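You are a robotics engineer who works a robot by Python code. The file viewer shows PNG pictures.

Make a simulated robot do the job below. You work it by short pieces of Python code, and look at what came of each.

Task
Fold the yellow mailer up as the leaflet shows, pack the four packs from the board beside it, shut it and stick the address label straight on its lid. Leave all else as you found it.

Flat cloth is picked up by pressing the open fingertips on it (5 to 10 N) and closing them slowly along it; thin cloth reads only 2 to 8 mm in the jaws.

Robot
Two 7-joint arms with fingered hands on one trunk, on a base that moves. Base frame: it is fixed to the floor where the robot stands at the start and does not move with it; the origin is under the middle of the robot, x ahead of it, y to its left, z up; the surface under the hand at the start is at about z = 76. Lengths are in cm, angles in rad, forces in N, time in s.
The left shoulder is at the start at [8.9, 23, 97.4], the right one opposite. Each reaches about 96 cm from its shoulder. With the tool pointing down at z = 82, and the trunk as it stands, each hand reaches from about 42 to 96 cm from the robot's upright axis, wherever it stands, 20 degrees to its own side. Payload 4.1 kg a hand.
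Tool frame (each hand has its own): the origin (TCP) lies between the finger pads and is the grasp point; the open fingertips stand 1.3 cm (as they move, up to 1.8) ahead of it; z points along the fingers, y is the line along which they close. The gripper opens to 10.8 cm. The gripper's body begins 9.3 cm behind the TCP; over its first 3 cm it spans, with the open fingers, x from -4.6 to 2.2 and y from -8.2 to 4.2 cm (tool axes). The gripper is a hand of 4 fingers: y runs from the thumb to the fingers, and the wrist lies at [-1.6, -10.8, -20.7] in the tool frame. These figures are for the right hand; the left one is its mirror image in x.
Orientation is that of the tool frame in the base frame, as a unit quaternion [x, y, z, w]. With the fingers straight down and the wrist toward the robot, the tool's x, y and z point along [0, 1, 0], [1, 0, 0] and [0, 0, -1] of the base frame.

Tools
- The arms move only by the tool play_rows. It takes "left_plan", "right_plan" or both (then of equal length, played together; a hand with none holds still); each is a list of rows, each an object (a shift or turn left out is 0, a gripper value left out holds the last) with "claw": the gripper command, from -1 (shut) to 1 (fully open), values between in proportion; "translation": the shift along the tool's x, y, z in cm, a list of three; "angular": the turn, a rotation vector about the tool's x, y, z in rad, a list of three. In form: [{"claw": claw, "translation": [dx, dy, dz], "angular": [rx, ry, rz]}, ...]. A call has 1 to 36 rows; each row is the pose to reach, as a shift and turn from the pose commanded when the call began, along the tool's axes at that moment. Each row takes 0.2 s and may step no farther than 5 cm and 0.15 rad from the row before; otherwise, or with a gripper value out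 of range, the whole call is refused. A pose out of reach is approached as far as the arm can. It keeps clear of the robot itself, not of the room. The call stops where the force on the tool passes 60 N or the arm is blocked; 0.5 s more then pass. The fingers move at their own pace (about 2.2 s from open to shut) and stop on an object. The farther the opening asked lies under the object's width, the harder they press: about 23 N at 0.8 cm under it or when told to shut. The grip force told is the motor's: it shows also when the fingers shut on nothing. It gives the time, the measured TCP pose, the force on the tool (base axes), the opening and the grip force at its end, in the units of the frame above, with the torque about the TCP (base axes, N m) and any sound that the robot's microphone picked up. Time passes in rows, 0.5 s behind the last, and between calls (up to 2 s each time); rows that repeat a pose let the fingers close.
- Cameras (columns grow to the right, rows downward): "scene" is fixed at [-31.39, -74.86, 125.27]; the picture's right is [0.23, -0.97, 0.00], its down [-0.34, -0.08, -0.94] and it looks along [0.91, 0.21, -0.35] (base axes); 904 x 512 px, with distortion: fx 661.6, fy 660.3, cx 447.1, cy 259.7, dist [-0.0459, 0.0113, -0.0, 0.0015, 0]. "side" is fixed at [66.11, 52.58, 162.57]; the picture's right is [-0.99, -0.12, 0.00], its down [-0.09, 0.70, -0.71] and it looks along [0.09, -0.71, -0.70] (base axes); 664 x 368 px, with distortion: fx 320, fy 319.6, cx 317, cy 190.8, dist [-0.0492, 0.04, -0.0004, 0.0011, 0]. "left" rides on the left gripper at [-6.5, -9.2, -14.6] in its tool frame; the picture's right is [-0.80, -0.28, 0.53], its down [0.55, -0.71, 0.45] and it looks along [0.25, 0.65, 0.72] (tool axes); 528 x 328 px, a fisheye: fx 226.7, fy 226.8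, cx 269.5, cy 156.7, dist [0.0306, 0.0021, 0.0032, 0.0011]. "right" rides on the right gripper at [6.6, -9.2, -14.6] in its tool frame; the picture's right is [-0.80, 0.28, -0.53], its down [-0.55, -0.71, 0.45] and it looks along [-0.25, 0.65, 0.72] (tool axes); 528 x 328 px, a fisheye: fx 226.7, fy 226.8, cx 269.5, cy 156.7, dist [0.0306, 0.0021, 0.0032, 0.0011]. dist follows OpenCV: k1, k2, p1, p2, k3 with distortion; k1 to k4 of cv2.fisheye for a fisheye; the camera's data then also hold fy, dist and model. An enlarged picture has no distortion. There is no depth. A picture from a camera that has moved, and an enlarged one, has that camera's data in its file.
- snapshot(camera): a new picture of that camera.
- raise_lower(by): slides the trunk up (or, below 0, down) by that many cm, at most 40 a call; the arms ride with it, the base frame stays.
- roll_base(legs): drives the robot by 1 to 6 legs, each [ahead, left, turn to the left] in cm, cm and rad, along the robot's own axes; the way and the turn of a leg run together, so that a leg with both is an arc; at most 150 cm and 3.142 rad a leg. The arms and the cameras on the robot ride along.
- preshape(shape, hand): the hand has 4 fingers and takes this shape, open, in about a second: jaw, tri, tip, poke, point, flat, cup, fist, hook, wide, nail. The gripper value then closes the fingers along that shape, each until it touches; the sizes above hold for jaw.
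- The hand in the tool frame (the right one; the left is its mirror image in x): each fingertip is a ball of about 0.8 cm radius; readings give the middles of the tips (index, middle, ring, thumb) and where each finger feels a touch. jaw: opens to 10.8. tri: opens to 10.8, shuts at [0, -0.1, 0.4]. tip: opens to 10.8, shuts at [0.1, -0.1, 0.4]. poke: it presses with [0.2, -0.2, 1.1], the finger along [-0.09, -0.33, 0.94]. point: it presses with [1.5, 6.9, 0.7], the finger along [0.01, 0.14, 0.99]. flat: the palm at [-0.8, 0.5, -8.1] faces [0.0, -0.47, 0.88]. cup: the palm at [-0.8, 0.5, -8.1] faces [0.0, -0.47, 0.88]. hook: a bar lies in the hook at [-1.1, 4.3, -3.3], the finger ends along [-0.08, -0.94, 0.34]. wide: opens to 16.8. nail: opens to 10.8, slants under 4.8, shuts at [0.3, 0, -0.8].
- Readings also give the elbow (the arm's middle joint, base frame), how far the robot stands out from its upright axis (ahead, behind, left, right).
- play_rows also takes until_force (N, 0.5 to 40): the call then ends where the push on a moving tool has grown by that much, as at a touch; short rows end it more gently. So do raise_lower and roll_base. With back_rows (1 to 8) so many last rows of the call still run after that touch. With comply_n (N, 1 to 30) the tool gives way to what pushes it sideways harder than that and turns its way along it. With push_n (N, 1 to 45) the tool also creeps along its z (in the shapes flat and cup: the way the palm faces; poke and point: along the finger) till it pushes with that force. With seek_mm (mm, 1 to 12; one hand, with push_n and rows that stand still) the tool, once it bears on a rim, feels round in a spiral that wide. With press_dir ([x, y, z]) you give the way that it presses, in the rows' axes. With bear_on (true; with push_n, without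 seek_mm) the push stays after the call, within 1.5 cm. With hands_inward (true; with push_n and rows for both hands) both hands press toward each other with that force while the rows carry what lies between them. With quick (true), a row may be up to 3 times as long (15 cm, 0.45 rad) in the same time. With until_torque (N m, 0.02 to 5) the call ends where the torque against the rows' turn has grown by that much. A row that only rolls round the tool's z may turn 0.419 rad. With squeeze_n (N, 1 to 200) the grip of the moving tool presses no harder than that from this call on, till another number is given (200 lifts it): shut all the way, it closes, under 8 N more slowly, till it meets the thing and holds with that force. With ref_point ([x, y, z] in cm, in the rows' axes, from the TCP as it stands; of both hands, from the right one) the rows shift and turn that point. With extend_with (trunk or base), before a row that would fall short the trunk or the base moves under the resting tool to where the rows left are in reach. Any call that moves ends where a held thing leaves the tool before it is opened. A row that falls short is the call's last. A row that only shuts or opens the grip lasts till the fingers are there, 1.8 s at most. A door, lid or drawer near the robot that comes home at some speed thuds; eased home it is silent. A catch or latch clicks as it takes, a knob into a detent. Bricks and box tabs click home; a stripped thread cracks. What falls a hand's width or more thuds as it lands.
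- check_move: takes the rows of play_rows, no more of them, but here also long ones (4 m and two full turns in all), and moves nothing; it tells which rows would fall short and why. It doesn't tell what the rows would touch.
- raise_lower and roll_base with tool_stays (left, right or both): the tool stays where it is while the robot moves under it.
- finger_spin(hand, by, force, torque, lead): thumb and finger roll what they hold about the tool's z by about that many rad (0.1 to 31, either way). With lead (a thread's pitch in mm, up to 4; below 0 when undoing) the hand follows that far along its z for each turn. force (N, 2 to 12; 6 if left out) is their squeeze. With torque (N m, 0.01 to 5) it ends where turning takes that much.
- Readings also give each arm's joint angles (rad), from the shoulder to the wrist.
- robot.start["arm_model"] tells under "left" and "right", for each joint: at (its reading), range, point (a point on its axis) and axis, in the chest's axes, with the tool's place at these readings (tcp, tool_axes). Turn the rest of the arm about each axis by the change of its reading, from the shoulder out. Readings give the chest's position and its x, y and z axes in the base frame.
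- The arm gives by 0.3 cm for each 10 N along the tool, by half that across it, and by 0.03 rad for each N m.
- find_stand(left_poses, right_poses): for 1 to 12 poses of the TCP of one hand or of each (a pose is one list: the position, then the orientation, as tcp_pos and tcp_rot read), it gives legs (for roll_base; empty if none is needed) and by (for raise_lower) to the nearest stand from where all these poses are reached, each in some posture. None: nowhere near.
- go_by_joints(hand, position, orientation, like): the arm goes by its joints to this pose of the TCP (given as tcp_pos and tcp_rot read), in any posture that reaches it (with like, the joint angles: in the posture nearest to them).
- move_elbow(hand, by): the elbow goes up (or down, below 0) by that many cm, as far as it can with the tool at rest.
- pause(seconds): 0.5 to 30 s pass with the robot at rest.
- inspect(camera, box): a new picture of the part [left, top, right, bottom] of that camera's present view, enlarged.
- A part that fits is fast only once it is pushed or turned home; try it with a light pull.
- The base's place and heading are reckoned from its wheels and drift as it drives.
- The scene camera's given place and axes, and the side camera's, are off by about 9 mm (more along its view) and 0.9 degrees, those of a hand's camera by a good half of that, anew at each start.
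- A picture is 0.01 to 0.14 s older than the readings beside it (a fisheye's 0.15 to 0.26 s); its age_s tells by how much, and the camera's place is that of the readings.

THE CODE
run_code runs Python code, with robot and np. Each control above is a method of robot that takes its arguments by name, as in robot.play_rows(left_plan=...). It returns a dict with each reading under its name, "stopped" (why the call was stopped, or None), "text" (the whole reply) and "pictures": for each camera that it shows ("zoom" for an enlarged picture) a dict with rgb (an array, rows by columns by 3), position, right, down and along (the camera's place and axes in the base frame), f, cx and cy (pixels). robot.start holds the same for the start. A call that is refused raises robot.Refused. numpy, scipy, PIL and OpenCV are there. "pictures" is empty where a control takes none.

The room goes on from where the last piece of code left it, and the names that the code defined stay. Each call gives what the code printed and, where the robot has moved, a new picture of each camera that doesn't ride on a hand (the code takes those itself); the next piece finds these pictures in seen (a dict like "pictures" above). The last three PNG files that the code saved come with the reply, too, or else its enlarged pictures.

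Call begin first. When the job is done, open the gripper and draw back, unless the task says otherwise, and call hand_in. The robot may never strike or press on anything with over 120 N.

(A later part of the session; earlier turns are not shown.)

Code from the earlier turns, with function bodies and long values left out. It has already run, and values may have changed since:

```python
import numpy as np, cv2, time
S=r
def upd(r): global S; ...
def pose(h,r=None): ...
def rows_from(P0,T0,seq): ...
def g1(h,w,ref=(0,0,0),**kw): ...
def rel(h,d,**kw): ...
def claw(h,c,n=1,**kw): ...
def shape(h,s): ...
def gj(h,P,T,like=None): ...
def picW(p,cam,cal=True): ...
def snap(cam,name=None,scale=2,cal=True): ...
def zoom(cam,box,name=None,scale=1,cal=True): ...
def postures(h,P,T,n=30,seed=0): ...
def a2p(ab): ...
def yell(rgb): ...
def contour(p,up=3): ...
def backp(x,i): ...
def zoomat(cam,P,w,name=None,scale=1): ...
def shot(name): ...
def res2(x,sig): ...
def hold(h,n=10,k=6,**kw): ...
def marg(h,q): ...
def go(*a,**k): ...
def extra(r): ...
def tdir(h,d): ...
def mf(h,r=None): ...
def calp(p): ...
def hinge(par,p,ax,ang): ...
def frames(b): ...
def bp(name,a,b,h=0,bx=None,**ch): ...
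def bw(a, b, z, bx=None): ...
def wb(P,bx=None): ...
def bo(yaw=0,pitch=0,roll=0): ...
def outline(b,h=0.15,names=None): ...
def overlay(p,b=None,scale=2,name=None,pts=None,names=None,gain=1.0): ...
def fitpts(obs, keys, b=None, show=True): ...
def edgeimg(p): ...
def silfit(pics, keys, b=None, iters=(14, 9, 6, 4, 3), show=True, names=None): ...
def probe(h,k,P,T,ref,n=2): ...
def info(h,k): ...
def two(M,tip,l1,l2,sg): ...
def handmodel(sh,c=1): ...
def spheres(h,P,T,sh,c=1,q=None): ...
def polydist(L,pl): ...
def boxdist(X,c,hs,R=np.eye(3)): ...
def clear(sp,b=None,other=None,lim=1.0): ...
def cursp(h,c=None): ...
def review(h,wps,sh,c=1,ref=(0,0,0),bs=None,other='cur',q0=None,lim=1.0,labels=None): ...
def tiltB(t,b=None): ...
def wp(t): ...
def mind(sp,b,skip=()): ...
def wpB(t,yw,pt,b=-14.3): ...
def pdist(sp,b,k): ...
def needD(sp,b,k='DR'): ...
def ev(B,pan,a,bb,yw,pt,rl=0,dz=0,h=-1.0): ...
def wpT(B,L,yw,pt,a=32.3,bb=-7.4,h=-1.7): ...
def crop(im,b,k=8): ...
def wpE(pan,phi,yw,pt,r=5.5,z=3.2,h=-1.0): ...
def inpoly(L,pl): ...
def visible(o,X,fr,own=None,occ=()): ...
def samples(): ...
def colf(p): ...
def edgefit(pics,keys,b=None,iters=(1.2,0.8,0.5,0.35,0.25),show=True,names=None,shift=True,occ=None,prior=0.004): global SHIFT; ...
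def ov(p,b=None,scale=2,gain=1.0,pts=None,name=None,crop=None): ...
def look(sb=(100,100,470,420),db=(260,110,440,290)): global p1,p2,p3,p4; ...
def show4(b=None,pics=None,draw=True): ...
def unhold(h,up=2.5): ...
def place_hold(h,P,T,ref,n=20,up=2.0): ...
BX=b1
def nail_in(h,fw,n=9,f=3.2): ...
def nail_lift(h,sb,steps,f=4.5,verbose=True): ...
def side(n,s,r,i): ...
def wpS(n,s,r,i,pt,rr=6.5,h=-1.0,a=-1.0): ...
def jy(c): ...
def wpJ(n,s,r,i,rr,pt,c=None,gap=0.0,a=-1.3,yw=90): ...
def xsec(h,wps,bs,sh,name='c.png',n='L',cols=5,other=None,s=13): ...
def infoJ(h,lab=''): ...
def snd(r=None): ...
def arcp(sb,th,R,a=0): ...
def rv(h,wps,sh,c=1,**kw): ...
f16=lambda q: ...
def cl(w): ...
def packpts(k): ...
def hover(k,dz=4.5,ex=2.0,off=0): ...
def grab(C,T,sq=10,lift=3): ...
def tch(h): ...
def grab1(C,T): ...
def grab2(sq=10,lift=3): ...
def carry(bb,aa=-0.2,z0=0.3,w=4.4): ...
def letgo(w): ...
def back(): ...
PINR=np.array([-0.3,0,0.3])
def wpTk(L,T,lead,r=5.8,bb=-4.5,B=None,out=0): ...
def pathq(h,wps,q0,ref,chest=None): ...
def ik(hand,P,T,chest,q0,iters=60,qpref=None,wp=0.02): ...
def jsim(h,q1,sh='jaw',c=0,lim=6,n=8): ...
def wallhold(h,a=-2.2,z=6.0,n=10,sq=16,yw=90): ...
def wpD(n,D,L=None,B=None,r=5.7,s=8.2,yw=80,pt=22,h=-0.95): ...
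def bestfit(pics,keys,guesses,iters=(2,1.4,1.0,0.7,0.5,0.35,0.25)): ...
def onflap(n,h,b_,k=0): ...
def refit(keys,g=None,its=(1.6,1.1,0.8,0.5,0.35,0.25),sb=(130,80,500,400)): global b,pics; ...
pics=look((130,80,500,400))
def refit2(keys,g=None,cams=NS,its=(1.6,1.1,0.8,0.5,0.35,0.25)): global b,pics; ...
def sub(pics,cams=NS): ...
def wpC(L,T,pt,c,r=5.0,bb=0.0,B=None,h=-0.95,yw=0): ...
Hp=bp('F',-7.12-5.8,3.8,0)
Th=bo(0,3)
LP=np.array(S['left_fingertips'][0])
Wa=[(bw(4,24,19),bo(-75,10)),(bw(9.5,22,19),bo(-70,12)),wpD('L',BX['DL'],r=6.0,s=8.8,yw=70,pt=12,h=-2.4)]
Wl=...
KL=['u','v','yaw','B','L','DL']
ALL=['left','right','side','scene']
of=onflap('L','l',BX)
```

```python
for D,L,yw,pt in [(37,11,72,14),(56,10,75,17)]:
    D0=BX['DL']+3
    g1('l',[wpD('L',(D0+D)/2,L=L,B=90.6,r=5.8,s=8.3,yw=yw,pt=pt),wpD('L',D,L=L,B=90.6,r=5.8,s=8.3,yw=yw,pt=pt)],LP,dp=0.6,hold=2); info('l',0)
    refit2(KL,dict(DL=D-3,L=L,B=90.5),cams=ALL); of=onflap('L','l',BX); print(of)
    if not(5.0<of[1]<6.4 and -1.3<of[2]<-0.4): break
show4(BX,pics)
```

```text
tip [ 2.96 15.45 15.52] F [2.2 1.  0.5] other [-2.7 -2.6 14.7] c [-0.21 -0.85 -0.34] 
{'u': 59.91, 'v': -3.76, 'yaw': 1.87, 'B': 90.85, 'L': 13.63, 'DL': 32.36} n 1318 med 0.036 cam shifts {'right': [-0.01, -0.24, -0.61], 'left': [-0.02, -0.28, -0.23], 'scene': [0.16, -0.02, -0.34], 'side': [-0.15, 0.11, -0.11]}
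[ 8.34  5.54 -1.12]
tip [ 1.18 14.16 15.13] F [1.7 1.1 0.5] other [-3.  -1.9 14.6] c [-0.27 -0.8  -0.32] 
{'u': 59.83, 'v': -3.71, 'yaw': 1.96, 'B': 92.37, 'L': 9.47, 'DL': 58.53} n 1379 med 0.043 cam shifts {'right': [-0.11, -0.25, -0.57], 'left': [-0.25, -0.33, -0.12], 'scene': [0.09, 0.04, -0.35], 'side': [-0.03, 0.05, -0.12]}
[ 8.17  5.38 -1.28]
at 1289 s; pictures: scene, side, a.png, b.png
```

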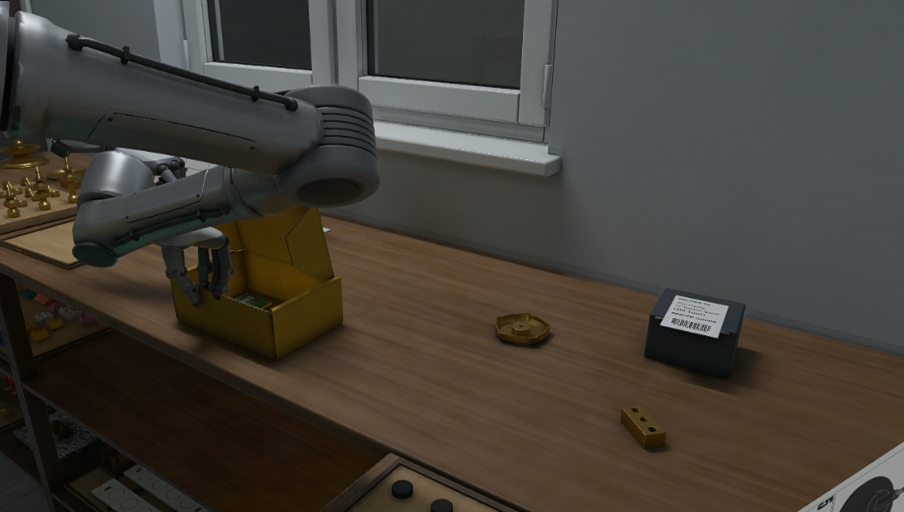

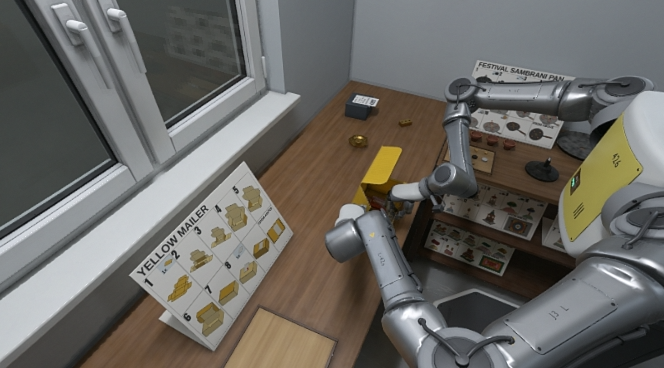

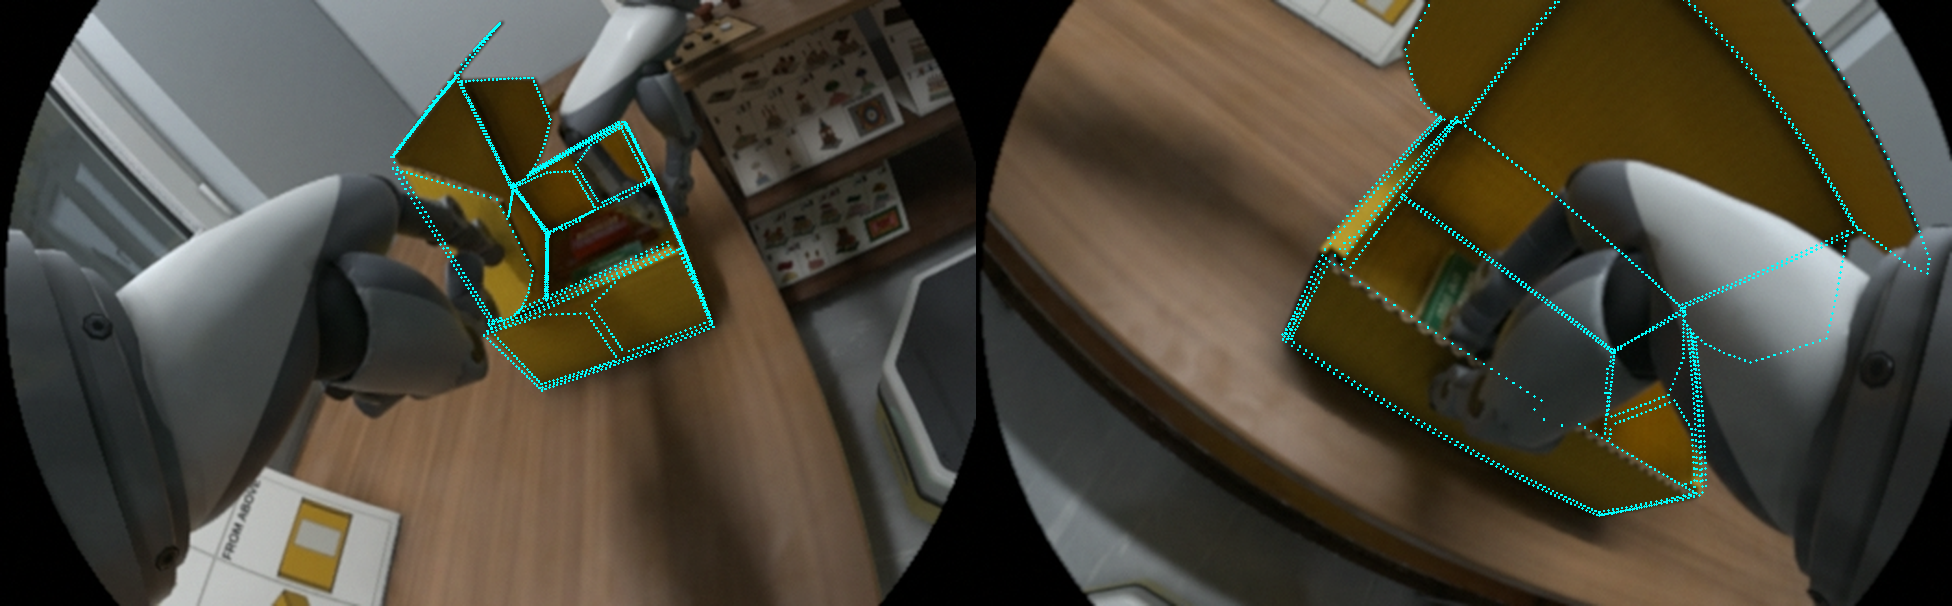

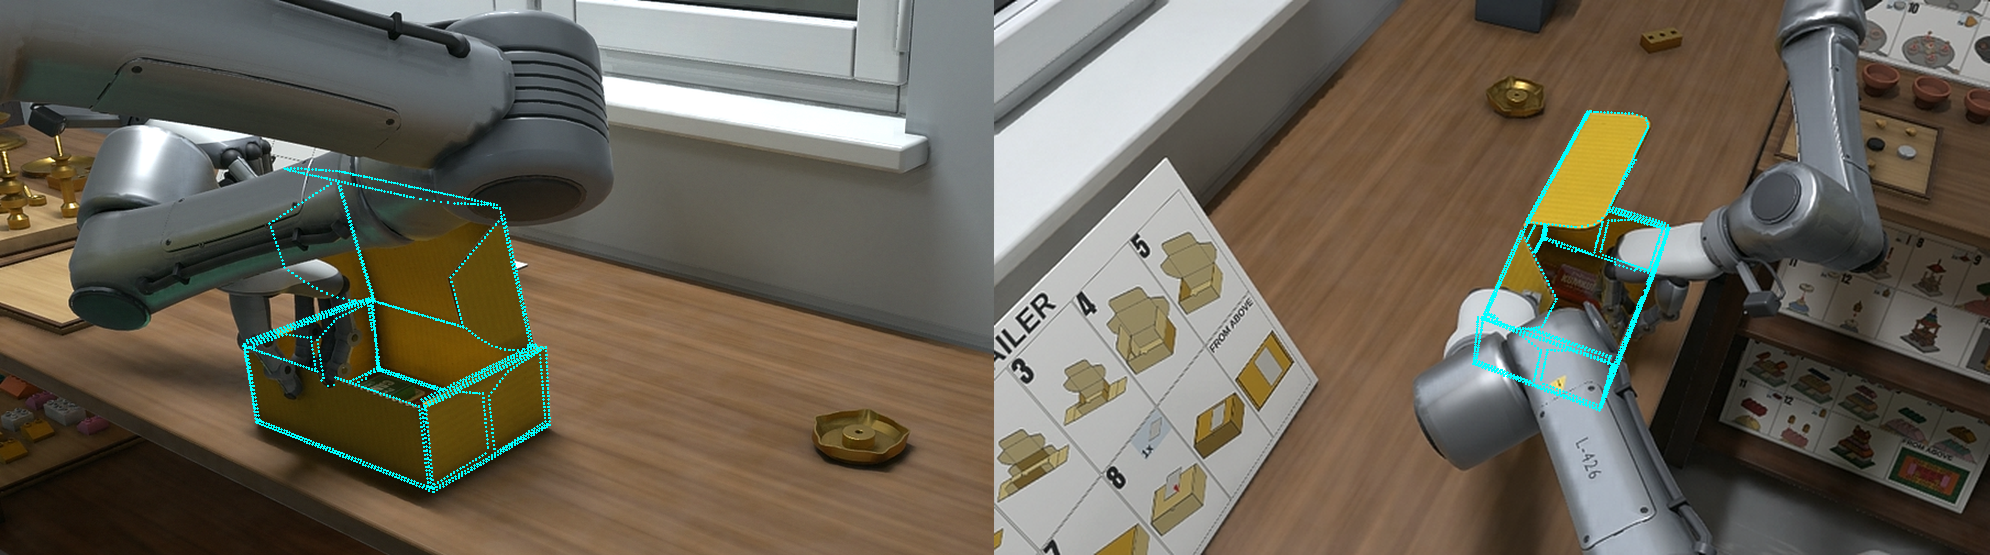

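```python
for D,L,yw,pt in [(75,8,78,20),(95,5,80,25),(112,3,80,28)]:
    D0=BX['DL']; L0=BX['L']+BX['B']-90.6
    g1('l',[wpD('L',(D0+D)/2,L=(L+L0)/2,B=90.6,r=5.7,s=8.1,yw=yw,pt=pt-2),wpD('L',D,L=L,B=90.6,r=5.7,s=8.1,yw=yw,pt=pt)],LP,dp=0.6,hold=2); info('l',0)
    refit2(KL,dict(DL=D-1,L=L,B=90.5),cams=ALL); of=onflap('L','l',BX); print(of)
    if not(4.8<of[1]<6.4 and -1.4<of[2]<-0.4): break
show4(BX,pics)
```

```text
tip [ 0.92 12.5  15.09] F [1.7 1.  0.2] other [-0.6 -1.5 15.3] c [-0.35 -0.94 -0.39] 
{'u': 59.94, 'v': -3.81, 'yaw': 2.05, 'B': 92.33, 'L': 6.57, 'DL': 76.86} n 1351 med 0.039 cam shifts {'right': [0.15, -0.42, -0.53], 'left': [-0.18, -0.33, -0.15], 'scene': [0.23, 0.1, -0.38], 'side': [-0.22, 0.02, 0.03]}
[ 7.99  5.21 -1.25]
tip [ 0.57 10.31 15.5 ] F [0.2 1.1 0. ] other [ 0.3 -0.9 14.9] c [ 0.54 -0.68 -0.3 ] 
{'u': 59.97, 'v': -3.73, 'yaw': 1.9, 'B': 91.45, 'L': 3.14, 'DL': 97.07} n 1405 med 0.040 cam shifts {'right': [0.11, -0.25, -0.37], 'left': [-0.19, -0.24, 0.05], 'scene': [0.17, 0.07, -0.28], 'side': [-0.16, 0.01, 0.01]}
[ 8.04  5.73 -0.75]
tip [ 0.95  9.18 15.95] F [-0.3  1.6  0.1] other [ 0.4 -0.3 15.2] c [ 0.41 -0.68 -0.22] 
{'u': 59.92, 'v': -3.7, 'yaw': 1.85, 'B': 90.87, 'L': 0.61, 'DL': 114.24} n 1441 med 0.035 cam shifts {'right': [0.06, -0.22, -0.36], 'left': [-0.05, -0.09, 0.04], 'scene': [0.07, -0.01, -0.22], 'side': [-0.08, 0.06, 0.0]}
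[ 8.15  5.73 -1.43]
at 1293 s; pictures: scene, side, a.png, b.png
```

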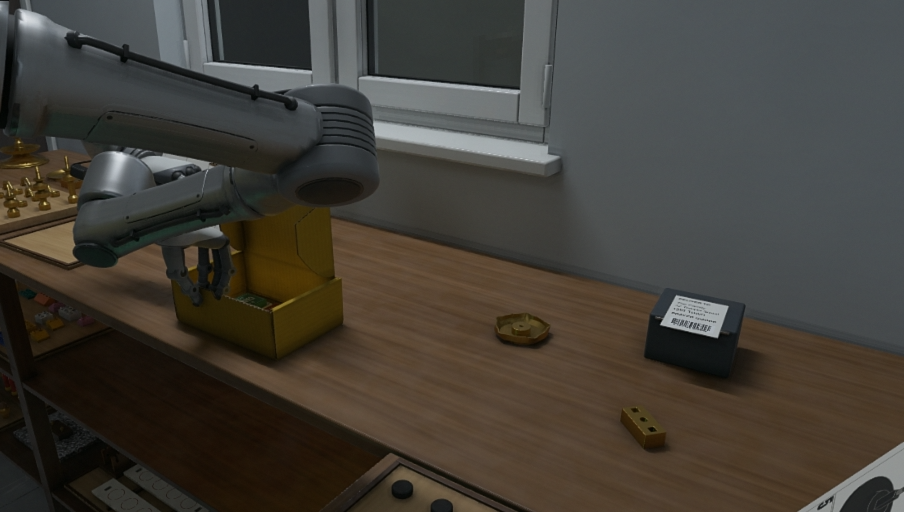

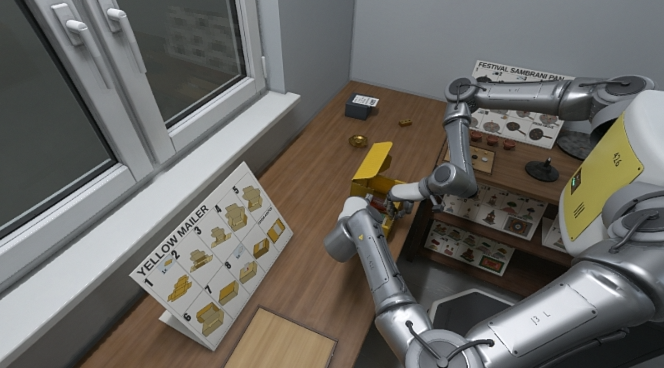

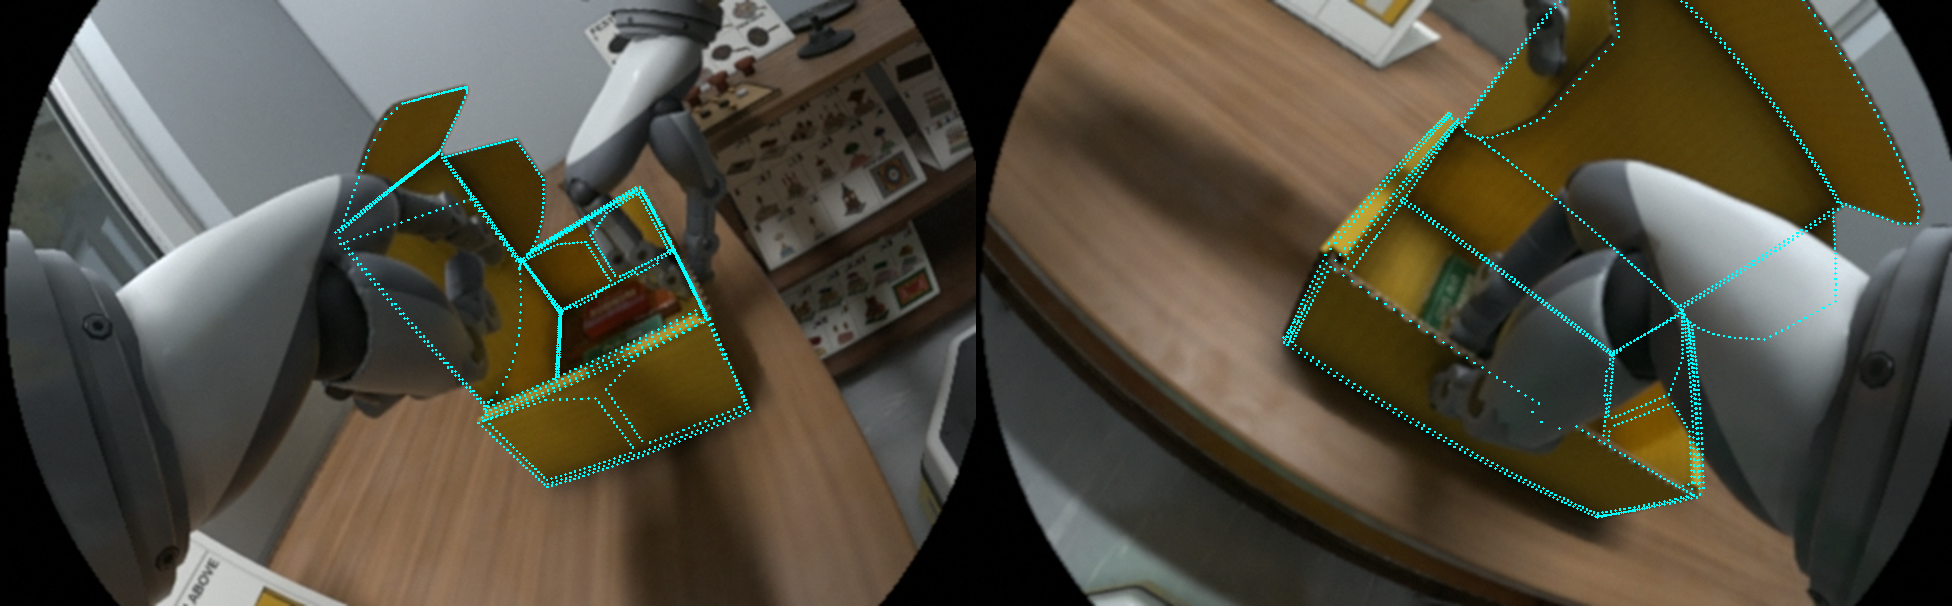

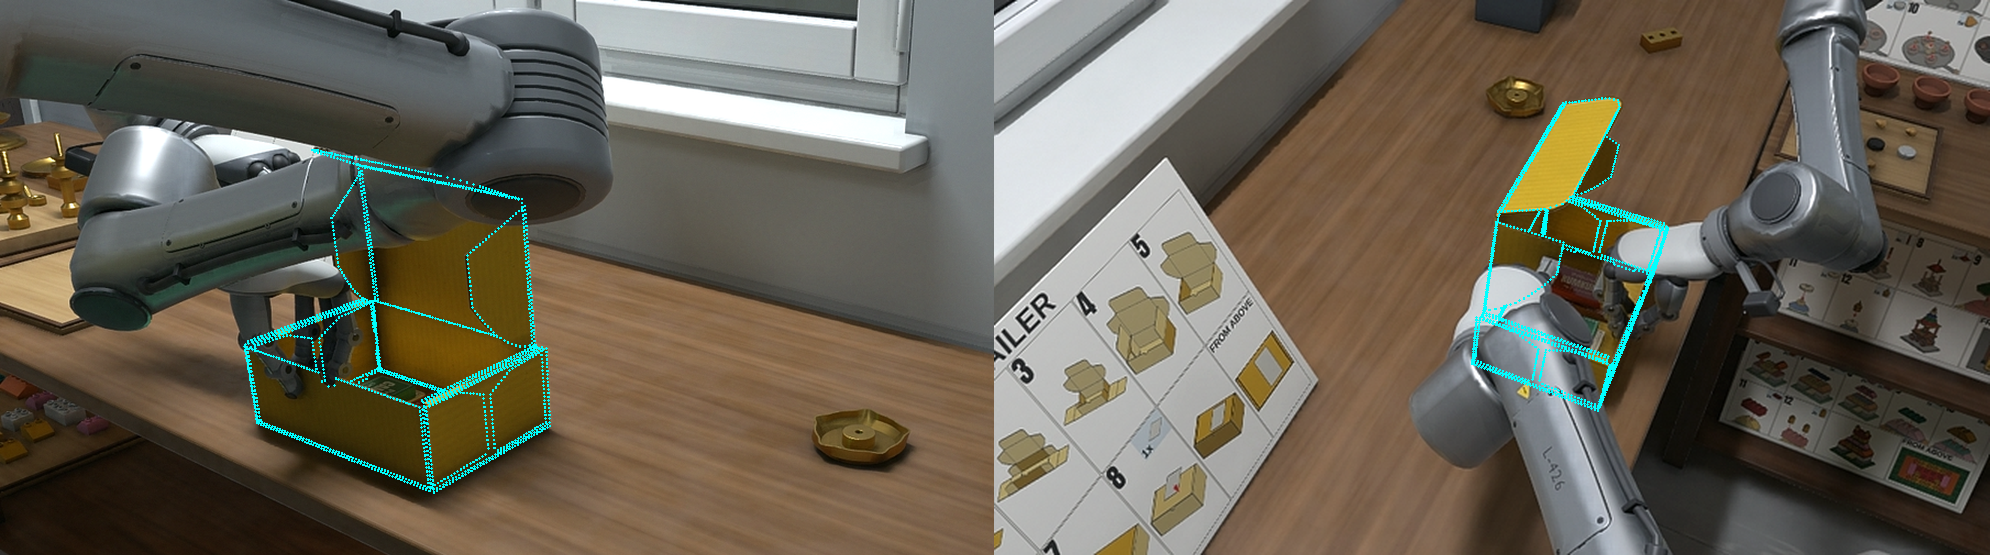

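```python
g1('l',[wpD('L',117,L=1.5,B=90.6,r=5.7,s=8.1,yw=80,pt=29),wpD('L',122,L=1,B=90.6,r=5.7,s=8.1,yw=80,pt=30)],LP,dp=0.5,hold=3); info('l',0)
refit2(KL,dict(DL=123,L=0.5,B=90.5),cams=ALL); of=onflap('L','l',BX); print(of)
Wb=[wpD('L',D,L=1,B=90.5,r=5.7,s=8.1,pt=pt) for D,pt in [(112,30),(98,28),(85,26),(72,26)]]
g1('l',Wb,LP,dp=0.8,hold=3); info('l',0)
refit2(KL,dict(DL=90),cams=ALL); show4(BX,pics)
```

```text
tip [ 1.51  7.84 15.77] F [-0.3  1.6 -0.1] other [ 0.  -0.7 14.9] c [ 0.64 -0.84 -0.15] 
{'u': 59.96, 'v': -3.68, 'yaw': 1.93, 'B': 91.13, 'L': -1.18, 'DL': 127.04} n 1453 med 0.038 cam shifts {'right': [0.11, -0.17, -0.34], 'left': [-0.19, -0.17, 0.14], 'scene': [0.11, 0.04, -0.22], 'side': [-0.1, 0.02, -0.03]}
[ 7.82  5.81 -1.41]
tip [ 1.72 12.68 15.99] F [ 0.2 -0.1  0.2] other [-0.1 -0.6 15. ] c None 
{'u': 59.98, 'v': -3.69, 'yaw': 1.95, 'B': 90.86, 'L': -1.4, 'DL': 82.82} n 1478 med 0.038 cam shifts {'right': [0.16, -0.27, -0.37], 'left': [-0.05, -0.14, -0.02], 'scene': [0.15, 0.06, -0.24], 'side': [-0.17, 0.01, -0.01]}
at 1297 s; pictures: scene, side, a.png, b.png
```

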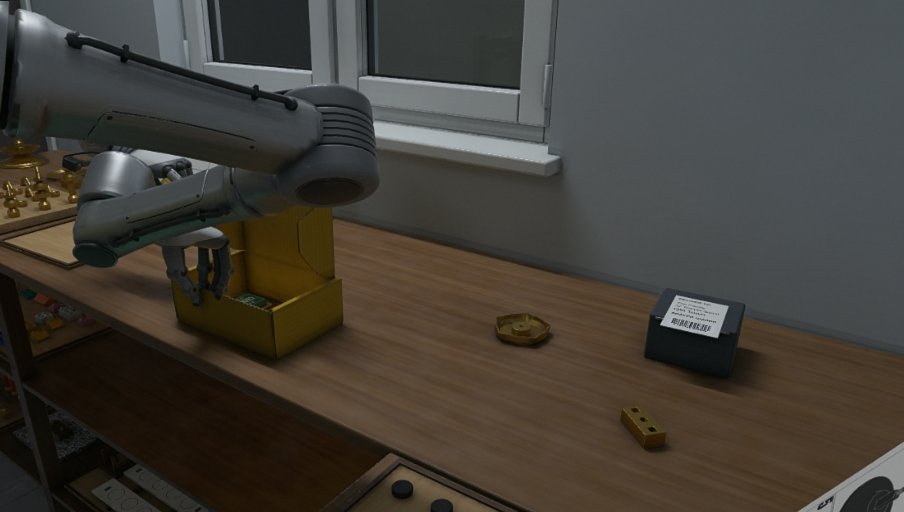

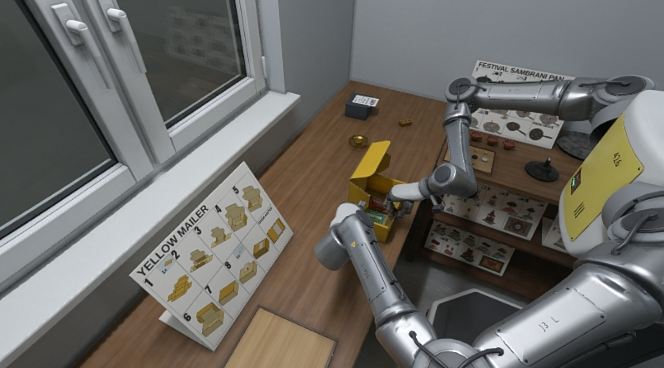

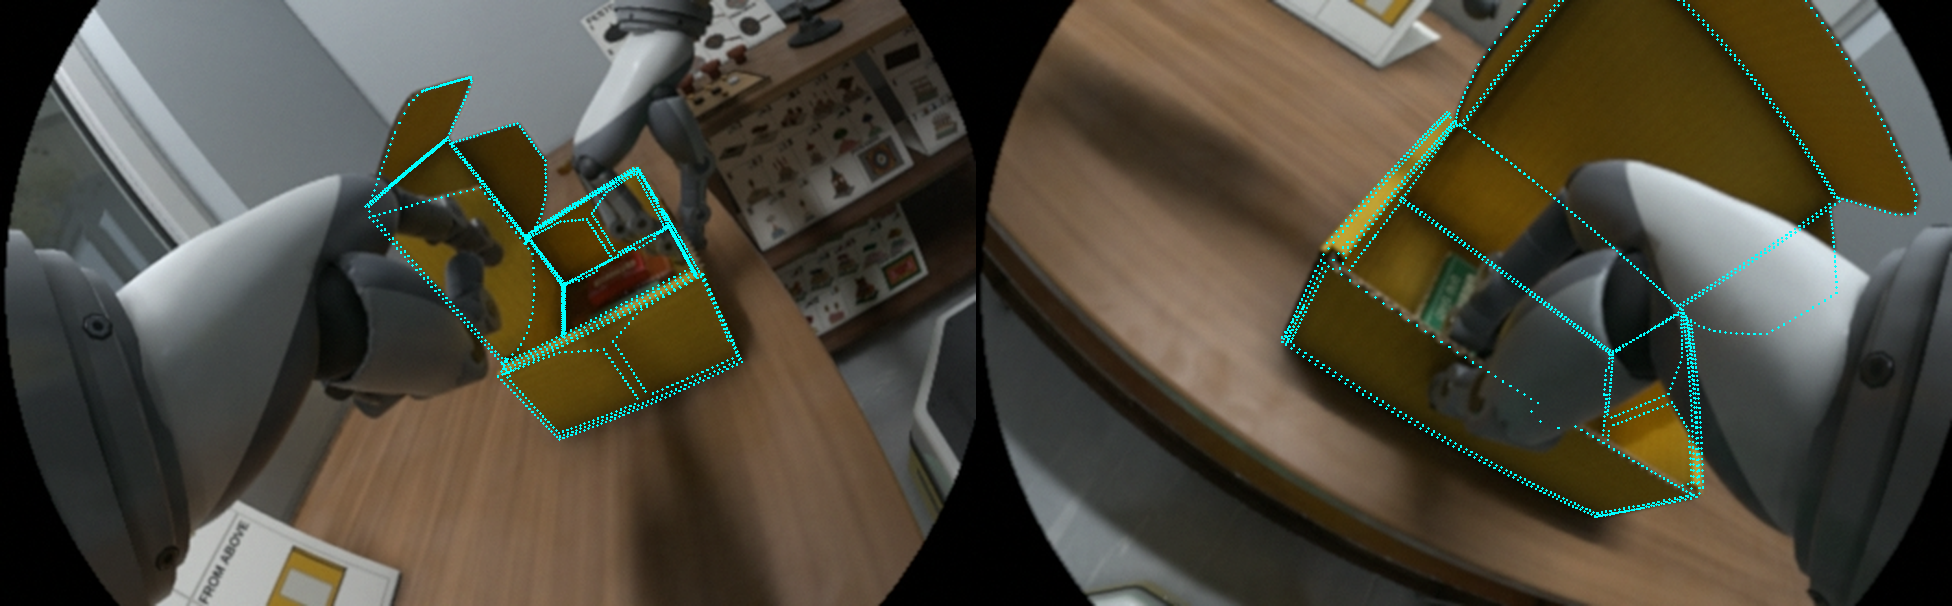

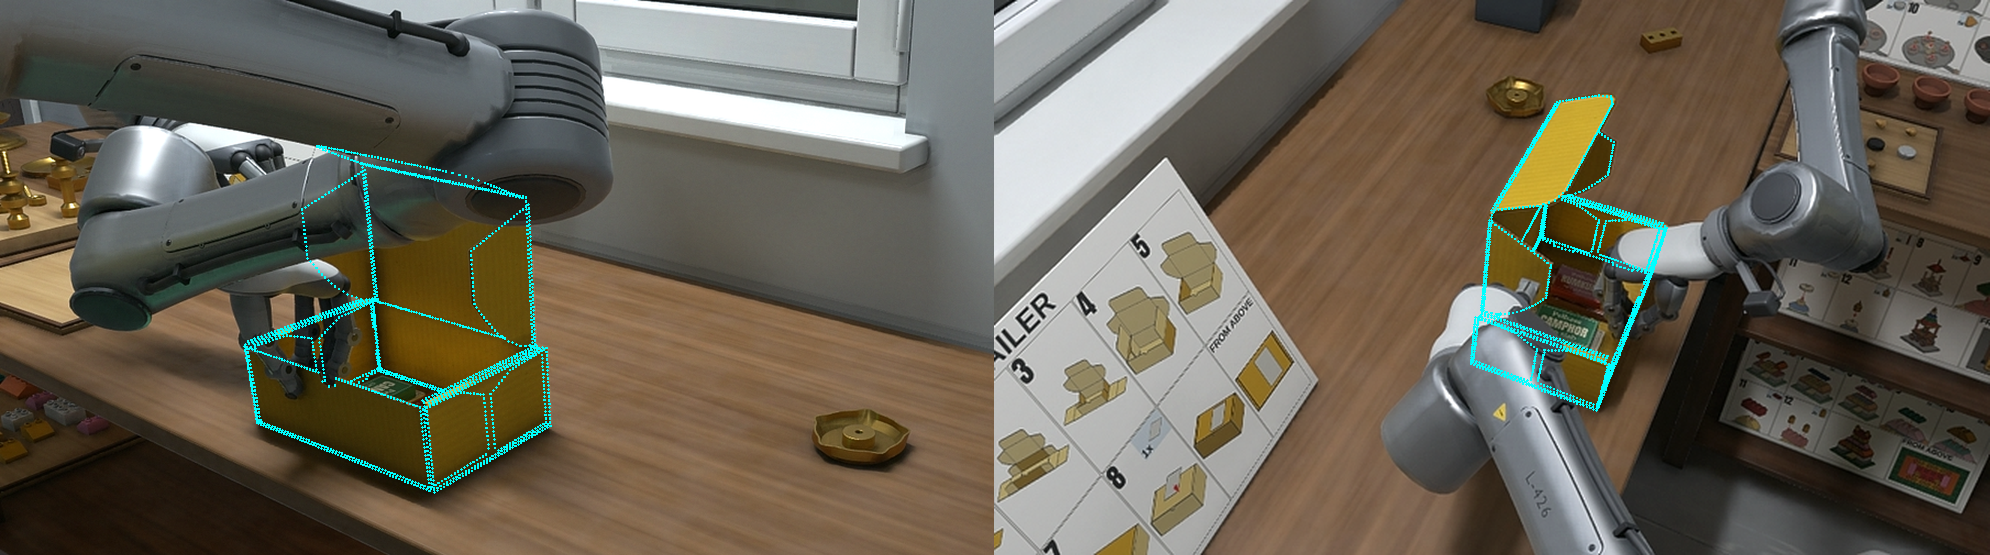

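```python
Wf=[wpD('L',D,L=L,B=90.6,r=5.7,s=8.1,yw=80,pt=pt) for D,L,pt in [(85,0.5,26),(100,0.5,28),(112,0.5,30),(122,0,32),(130,-0.5,33)]]
assert rv('l',Wf,'point',ref=LP,lim=1.2,bs=[dict(BX,DL=D) for D in (85,100,112,122,130)])
g1('l',Wf,LP,dp=0.6,hold=3); info('l',0)
refit2(KL,dict(DL=134,L=-1.5,B=90.5),cams=ALL); of=onflap('L','l',BX); print(of)
Wb=[wpD('L',D,L=0,B=90.5,r=5.7,s=8.1,pt=pt) for D,pt in [(122,32),(112,30),(98,28),(85,26),(72,26)]]
g1('l',Wb,LP,dp=0.8,hold=3); info('l',0)
refit2(KL,dict(DL=90),cams=ALL); show4(BX,pics)
```

```text
0 ok m0.67 j4 q6 -0.6 ez109 DL:idx3 -0.0
1 ok m0.67 j4 q6 -0.7 ez106 DL:idx3 -0.0
2 ok m0.68 j4 q6 -0.7 ez104 DL:idx3 0.0
3 ok m0.70 j4 q6 -0.7 ez101 DL:idx3 -0.0
4 ok m0.72 j4 q6 -0.8 ez100 DL:idx3 -0.0
tip [ 2.18  7.07 15.88] F [-0.3  1.5 -0.1] other [-0.5 -1.1 15. ] c [ 0.59 -0.76 -0.09] 
{'u': 59.95, 'v': -3.69, 'yaw': 1.85, 'B': 91.18, 'L': -2.63, 'DL': 129.46} n 1481 med 0.037 cam shifts {'right': [0.08, -0.15, -0.33], 'left': [-0.1, -0.13, 0.0], 'scene': [0.11, 0.03, -0.26], 'side': [-0.11, 0.01, -0.03]}
[ 7.81  5.81 -0.74]
tip [ 1.98 12.85 16.11] F [ 0.2 -0.1 -0.2] other [ 0.1 -1.  14.5] c None 
{'u': 59.95, 'v': -3.68, 'yaw': 1.83, 'B': 91.02, 'L': -1.94, 'DL': 93.81} n 1476 med 0.037 cam shifts {'right': [0.1, -0.2, -0.34], 'left': [-0.27, -0.17, -0.08], 'scene': [0.11, 0.04, -0.25], 'side': [-0.09, 0.01, -0.03]}
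at 1304 s; pictures: scene, side, a.png, b.png
```

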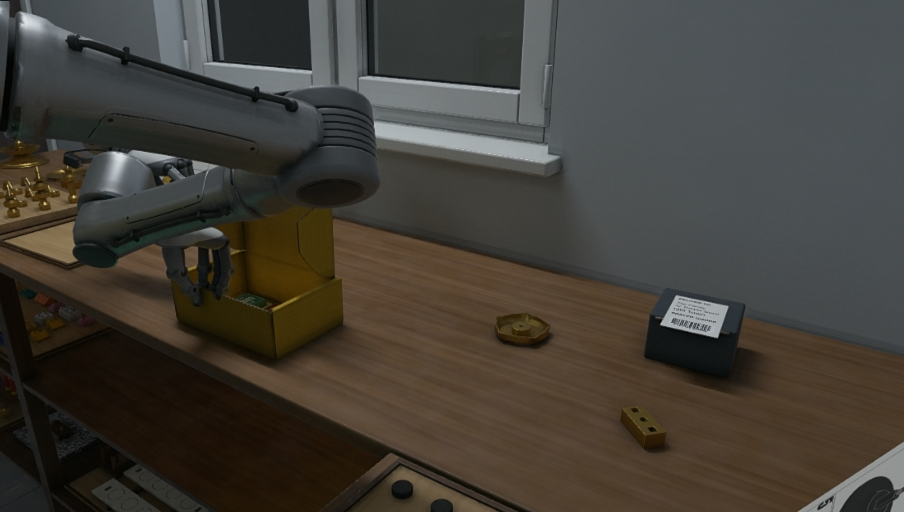

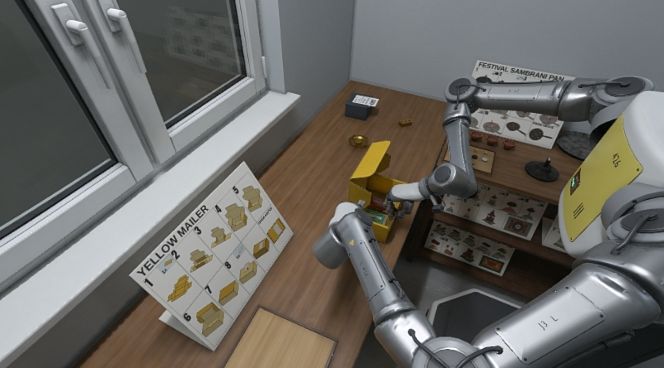

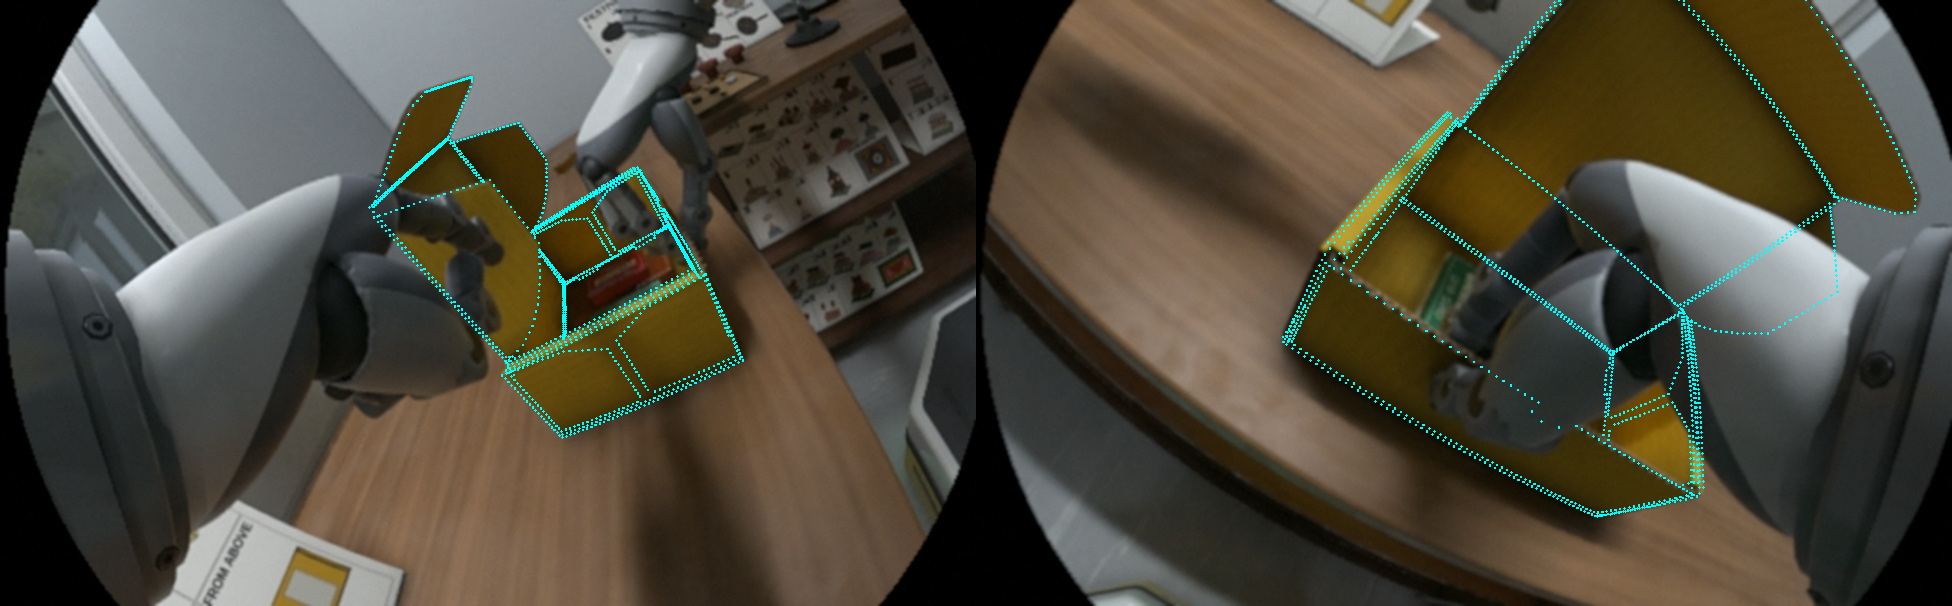

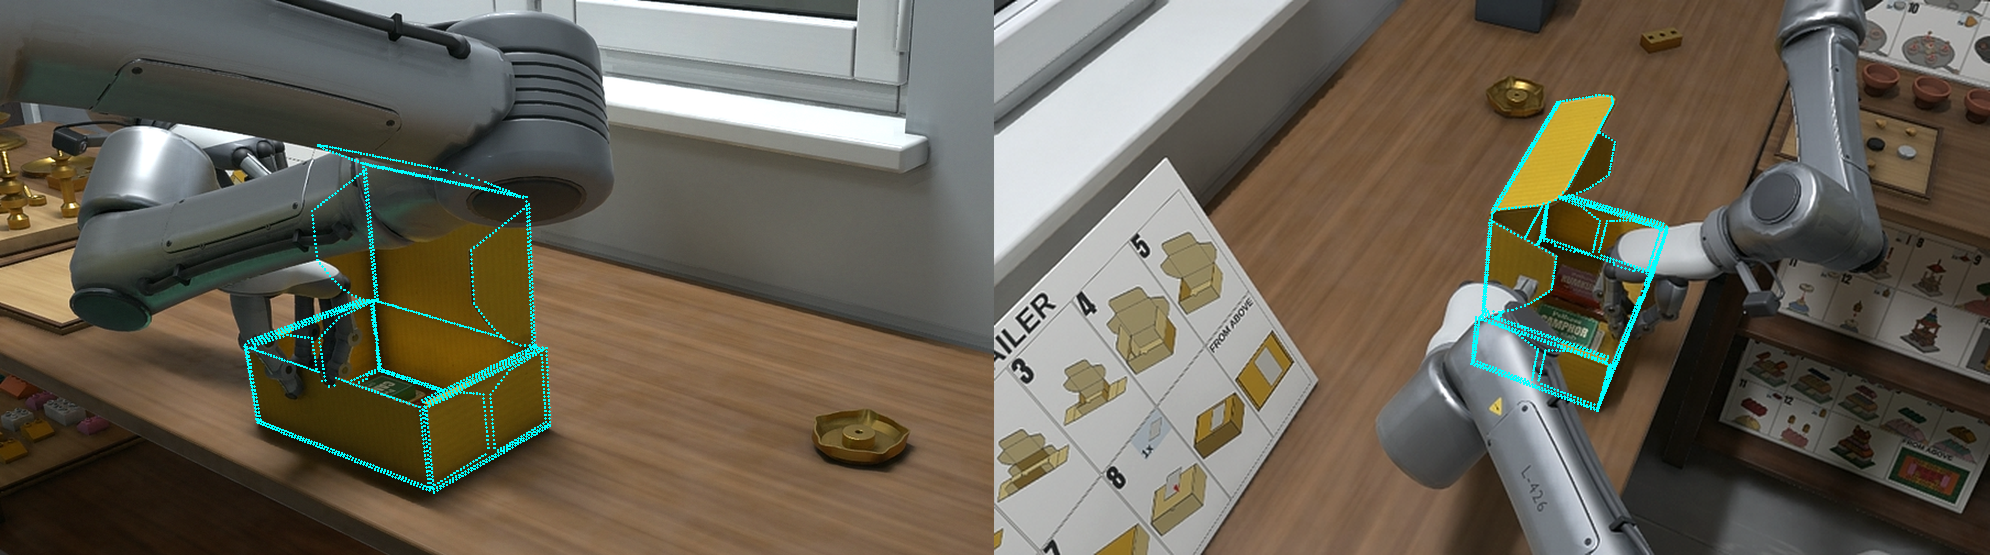

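```python
Wd=[(bw(2,17,16.5),bo(-80,22)),(bw(4,23,18),bo(-82,14))]
assert rv('l',Wd,'point',ref=LP,lim=1.5)
g1('l',Wd,LP,dp=1.5,hold=1)
refit2(['u','v','yaw','B','L','T','DL','DR','F'],cams=ALL); print(wb(pose('r')[0]))
rows=[{'angular':[-0.052*min(1,(k+1)/6),0,0]} for k in range(9)]
upd(robot.play_rows(right_plan=rows,ref_point=[0,0,6.1],push_n=15,bear_on=True,press_dir=tdir('r',[0,0,-1]))); infoJ('r'); print(wb(pose('r')[0]),S['right_wrist_torque'])
refit2(['u','v','yaw','B','L','T','DL','DR','F'],dict(F=86),cams=ALL); show4(BX,pics)
```

```text
0 ok m0.71 j4 q6 -0.8 ez111 
1 ok m0.82 j4 q6 -1.1 ez111 
{'u': 59.96, 'v': -3.71, 'yaw': 1.71, 'B': 91.29, 'L': -2.4, 'T': 64.19, 'DL': 94.06, 'DR': 92.88, 'F': 87.41} n 1560 med 0.034 cam shifts {'right': [0.09, -0.27, -0.37], 'left': [-0.04, 0.08, 0.31], 'scene': [0.1, 0.02, -0.24], 'side': [-0.1, 0.02, -0.01]}
[-7.04  4.07  6.17]
 mid [-6.93  3.16  5.76] th [-8.31  4.21  5.77] w 0.0 gf 23.1 F [ 1.4 -1.  14.5] oth [ 0.4 -0.1  0.2] touch xxxx [] 
[-7.38  4.17  6.07] [0.06, -0.01, 0.02]
{'u': 59.81, 'v': -3.78, 'yaw': 1.56, 'B': 92.79, 'L': -1.5, 'T': 63.13, 'DL': 93.94, 'DR': 91.75, 'F': 87.37} n 1510 med 0.043 cam shifts {'right': [-0.07, -0.32, -0.6], 'left': [0.05, -0.29, -0.17], 'scene': [0.17, 0.01, -0.46], 'side': [-0.16, 0.09, -0.25]}
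at 1308 s; pictures: scene, side, a.png, b.png
```

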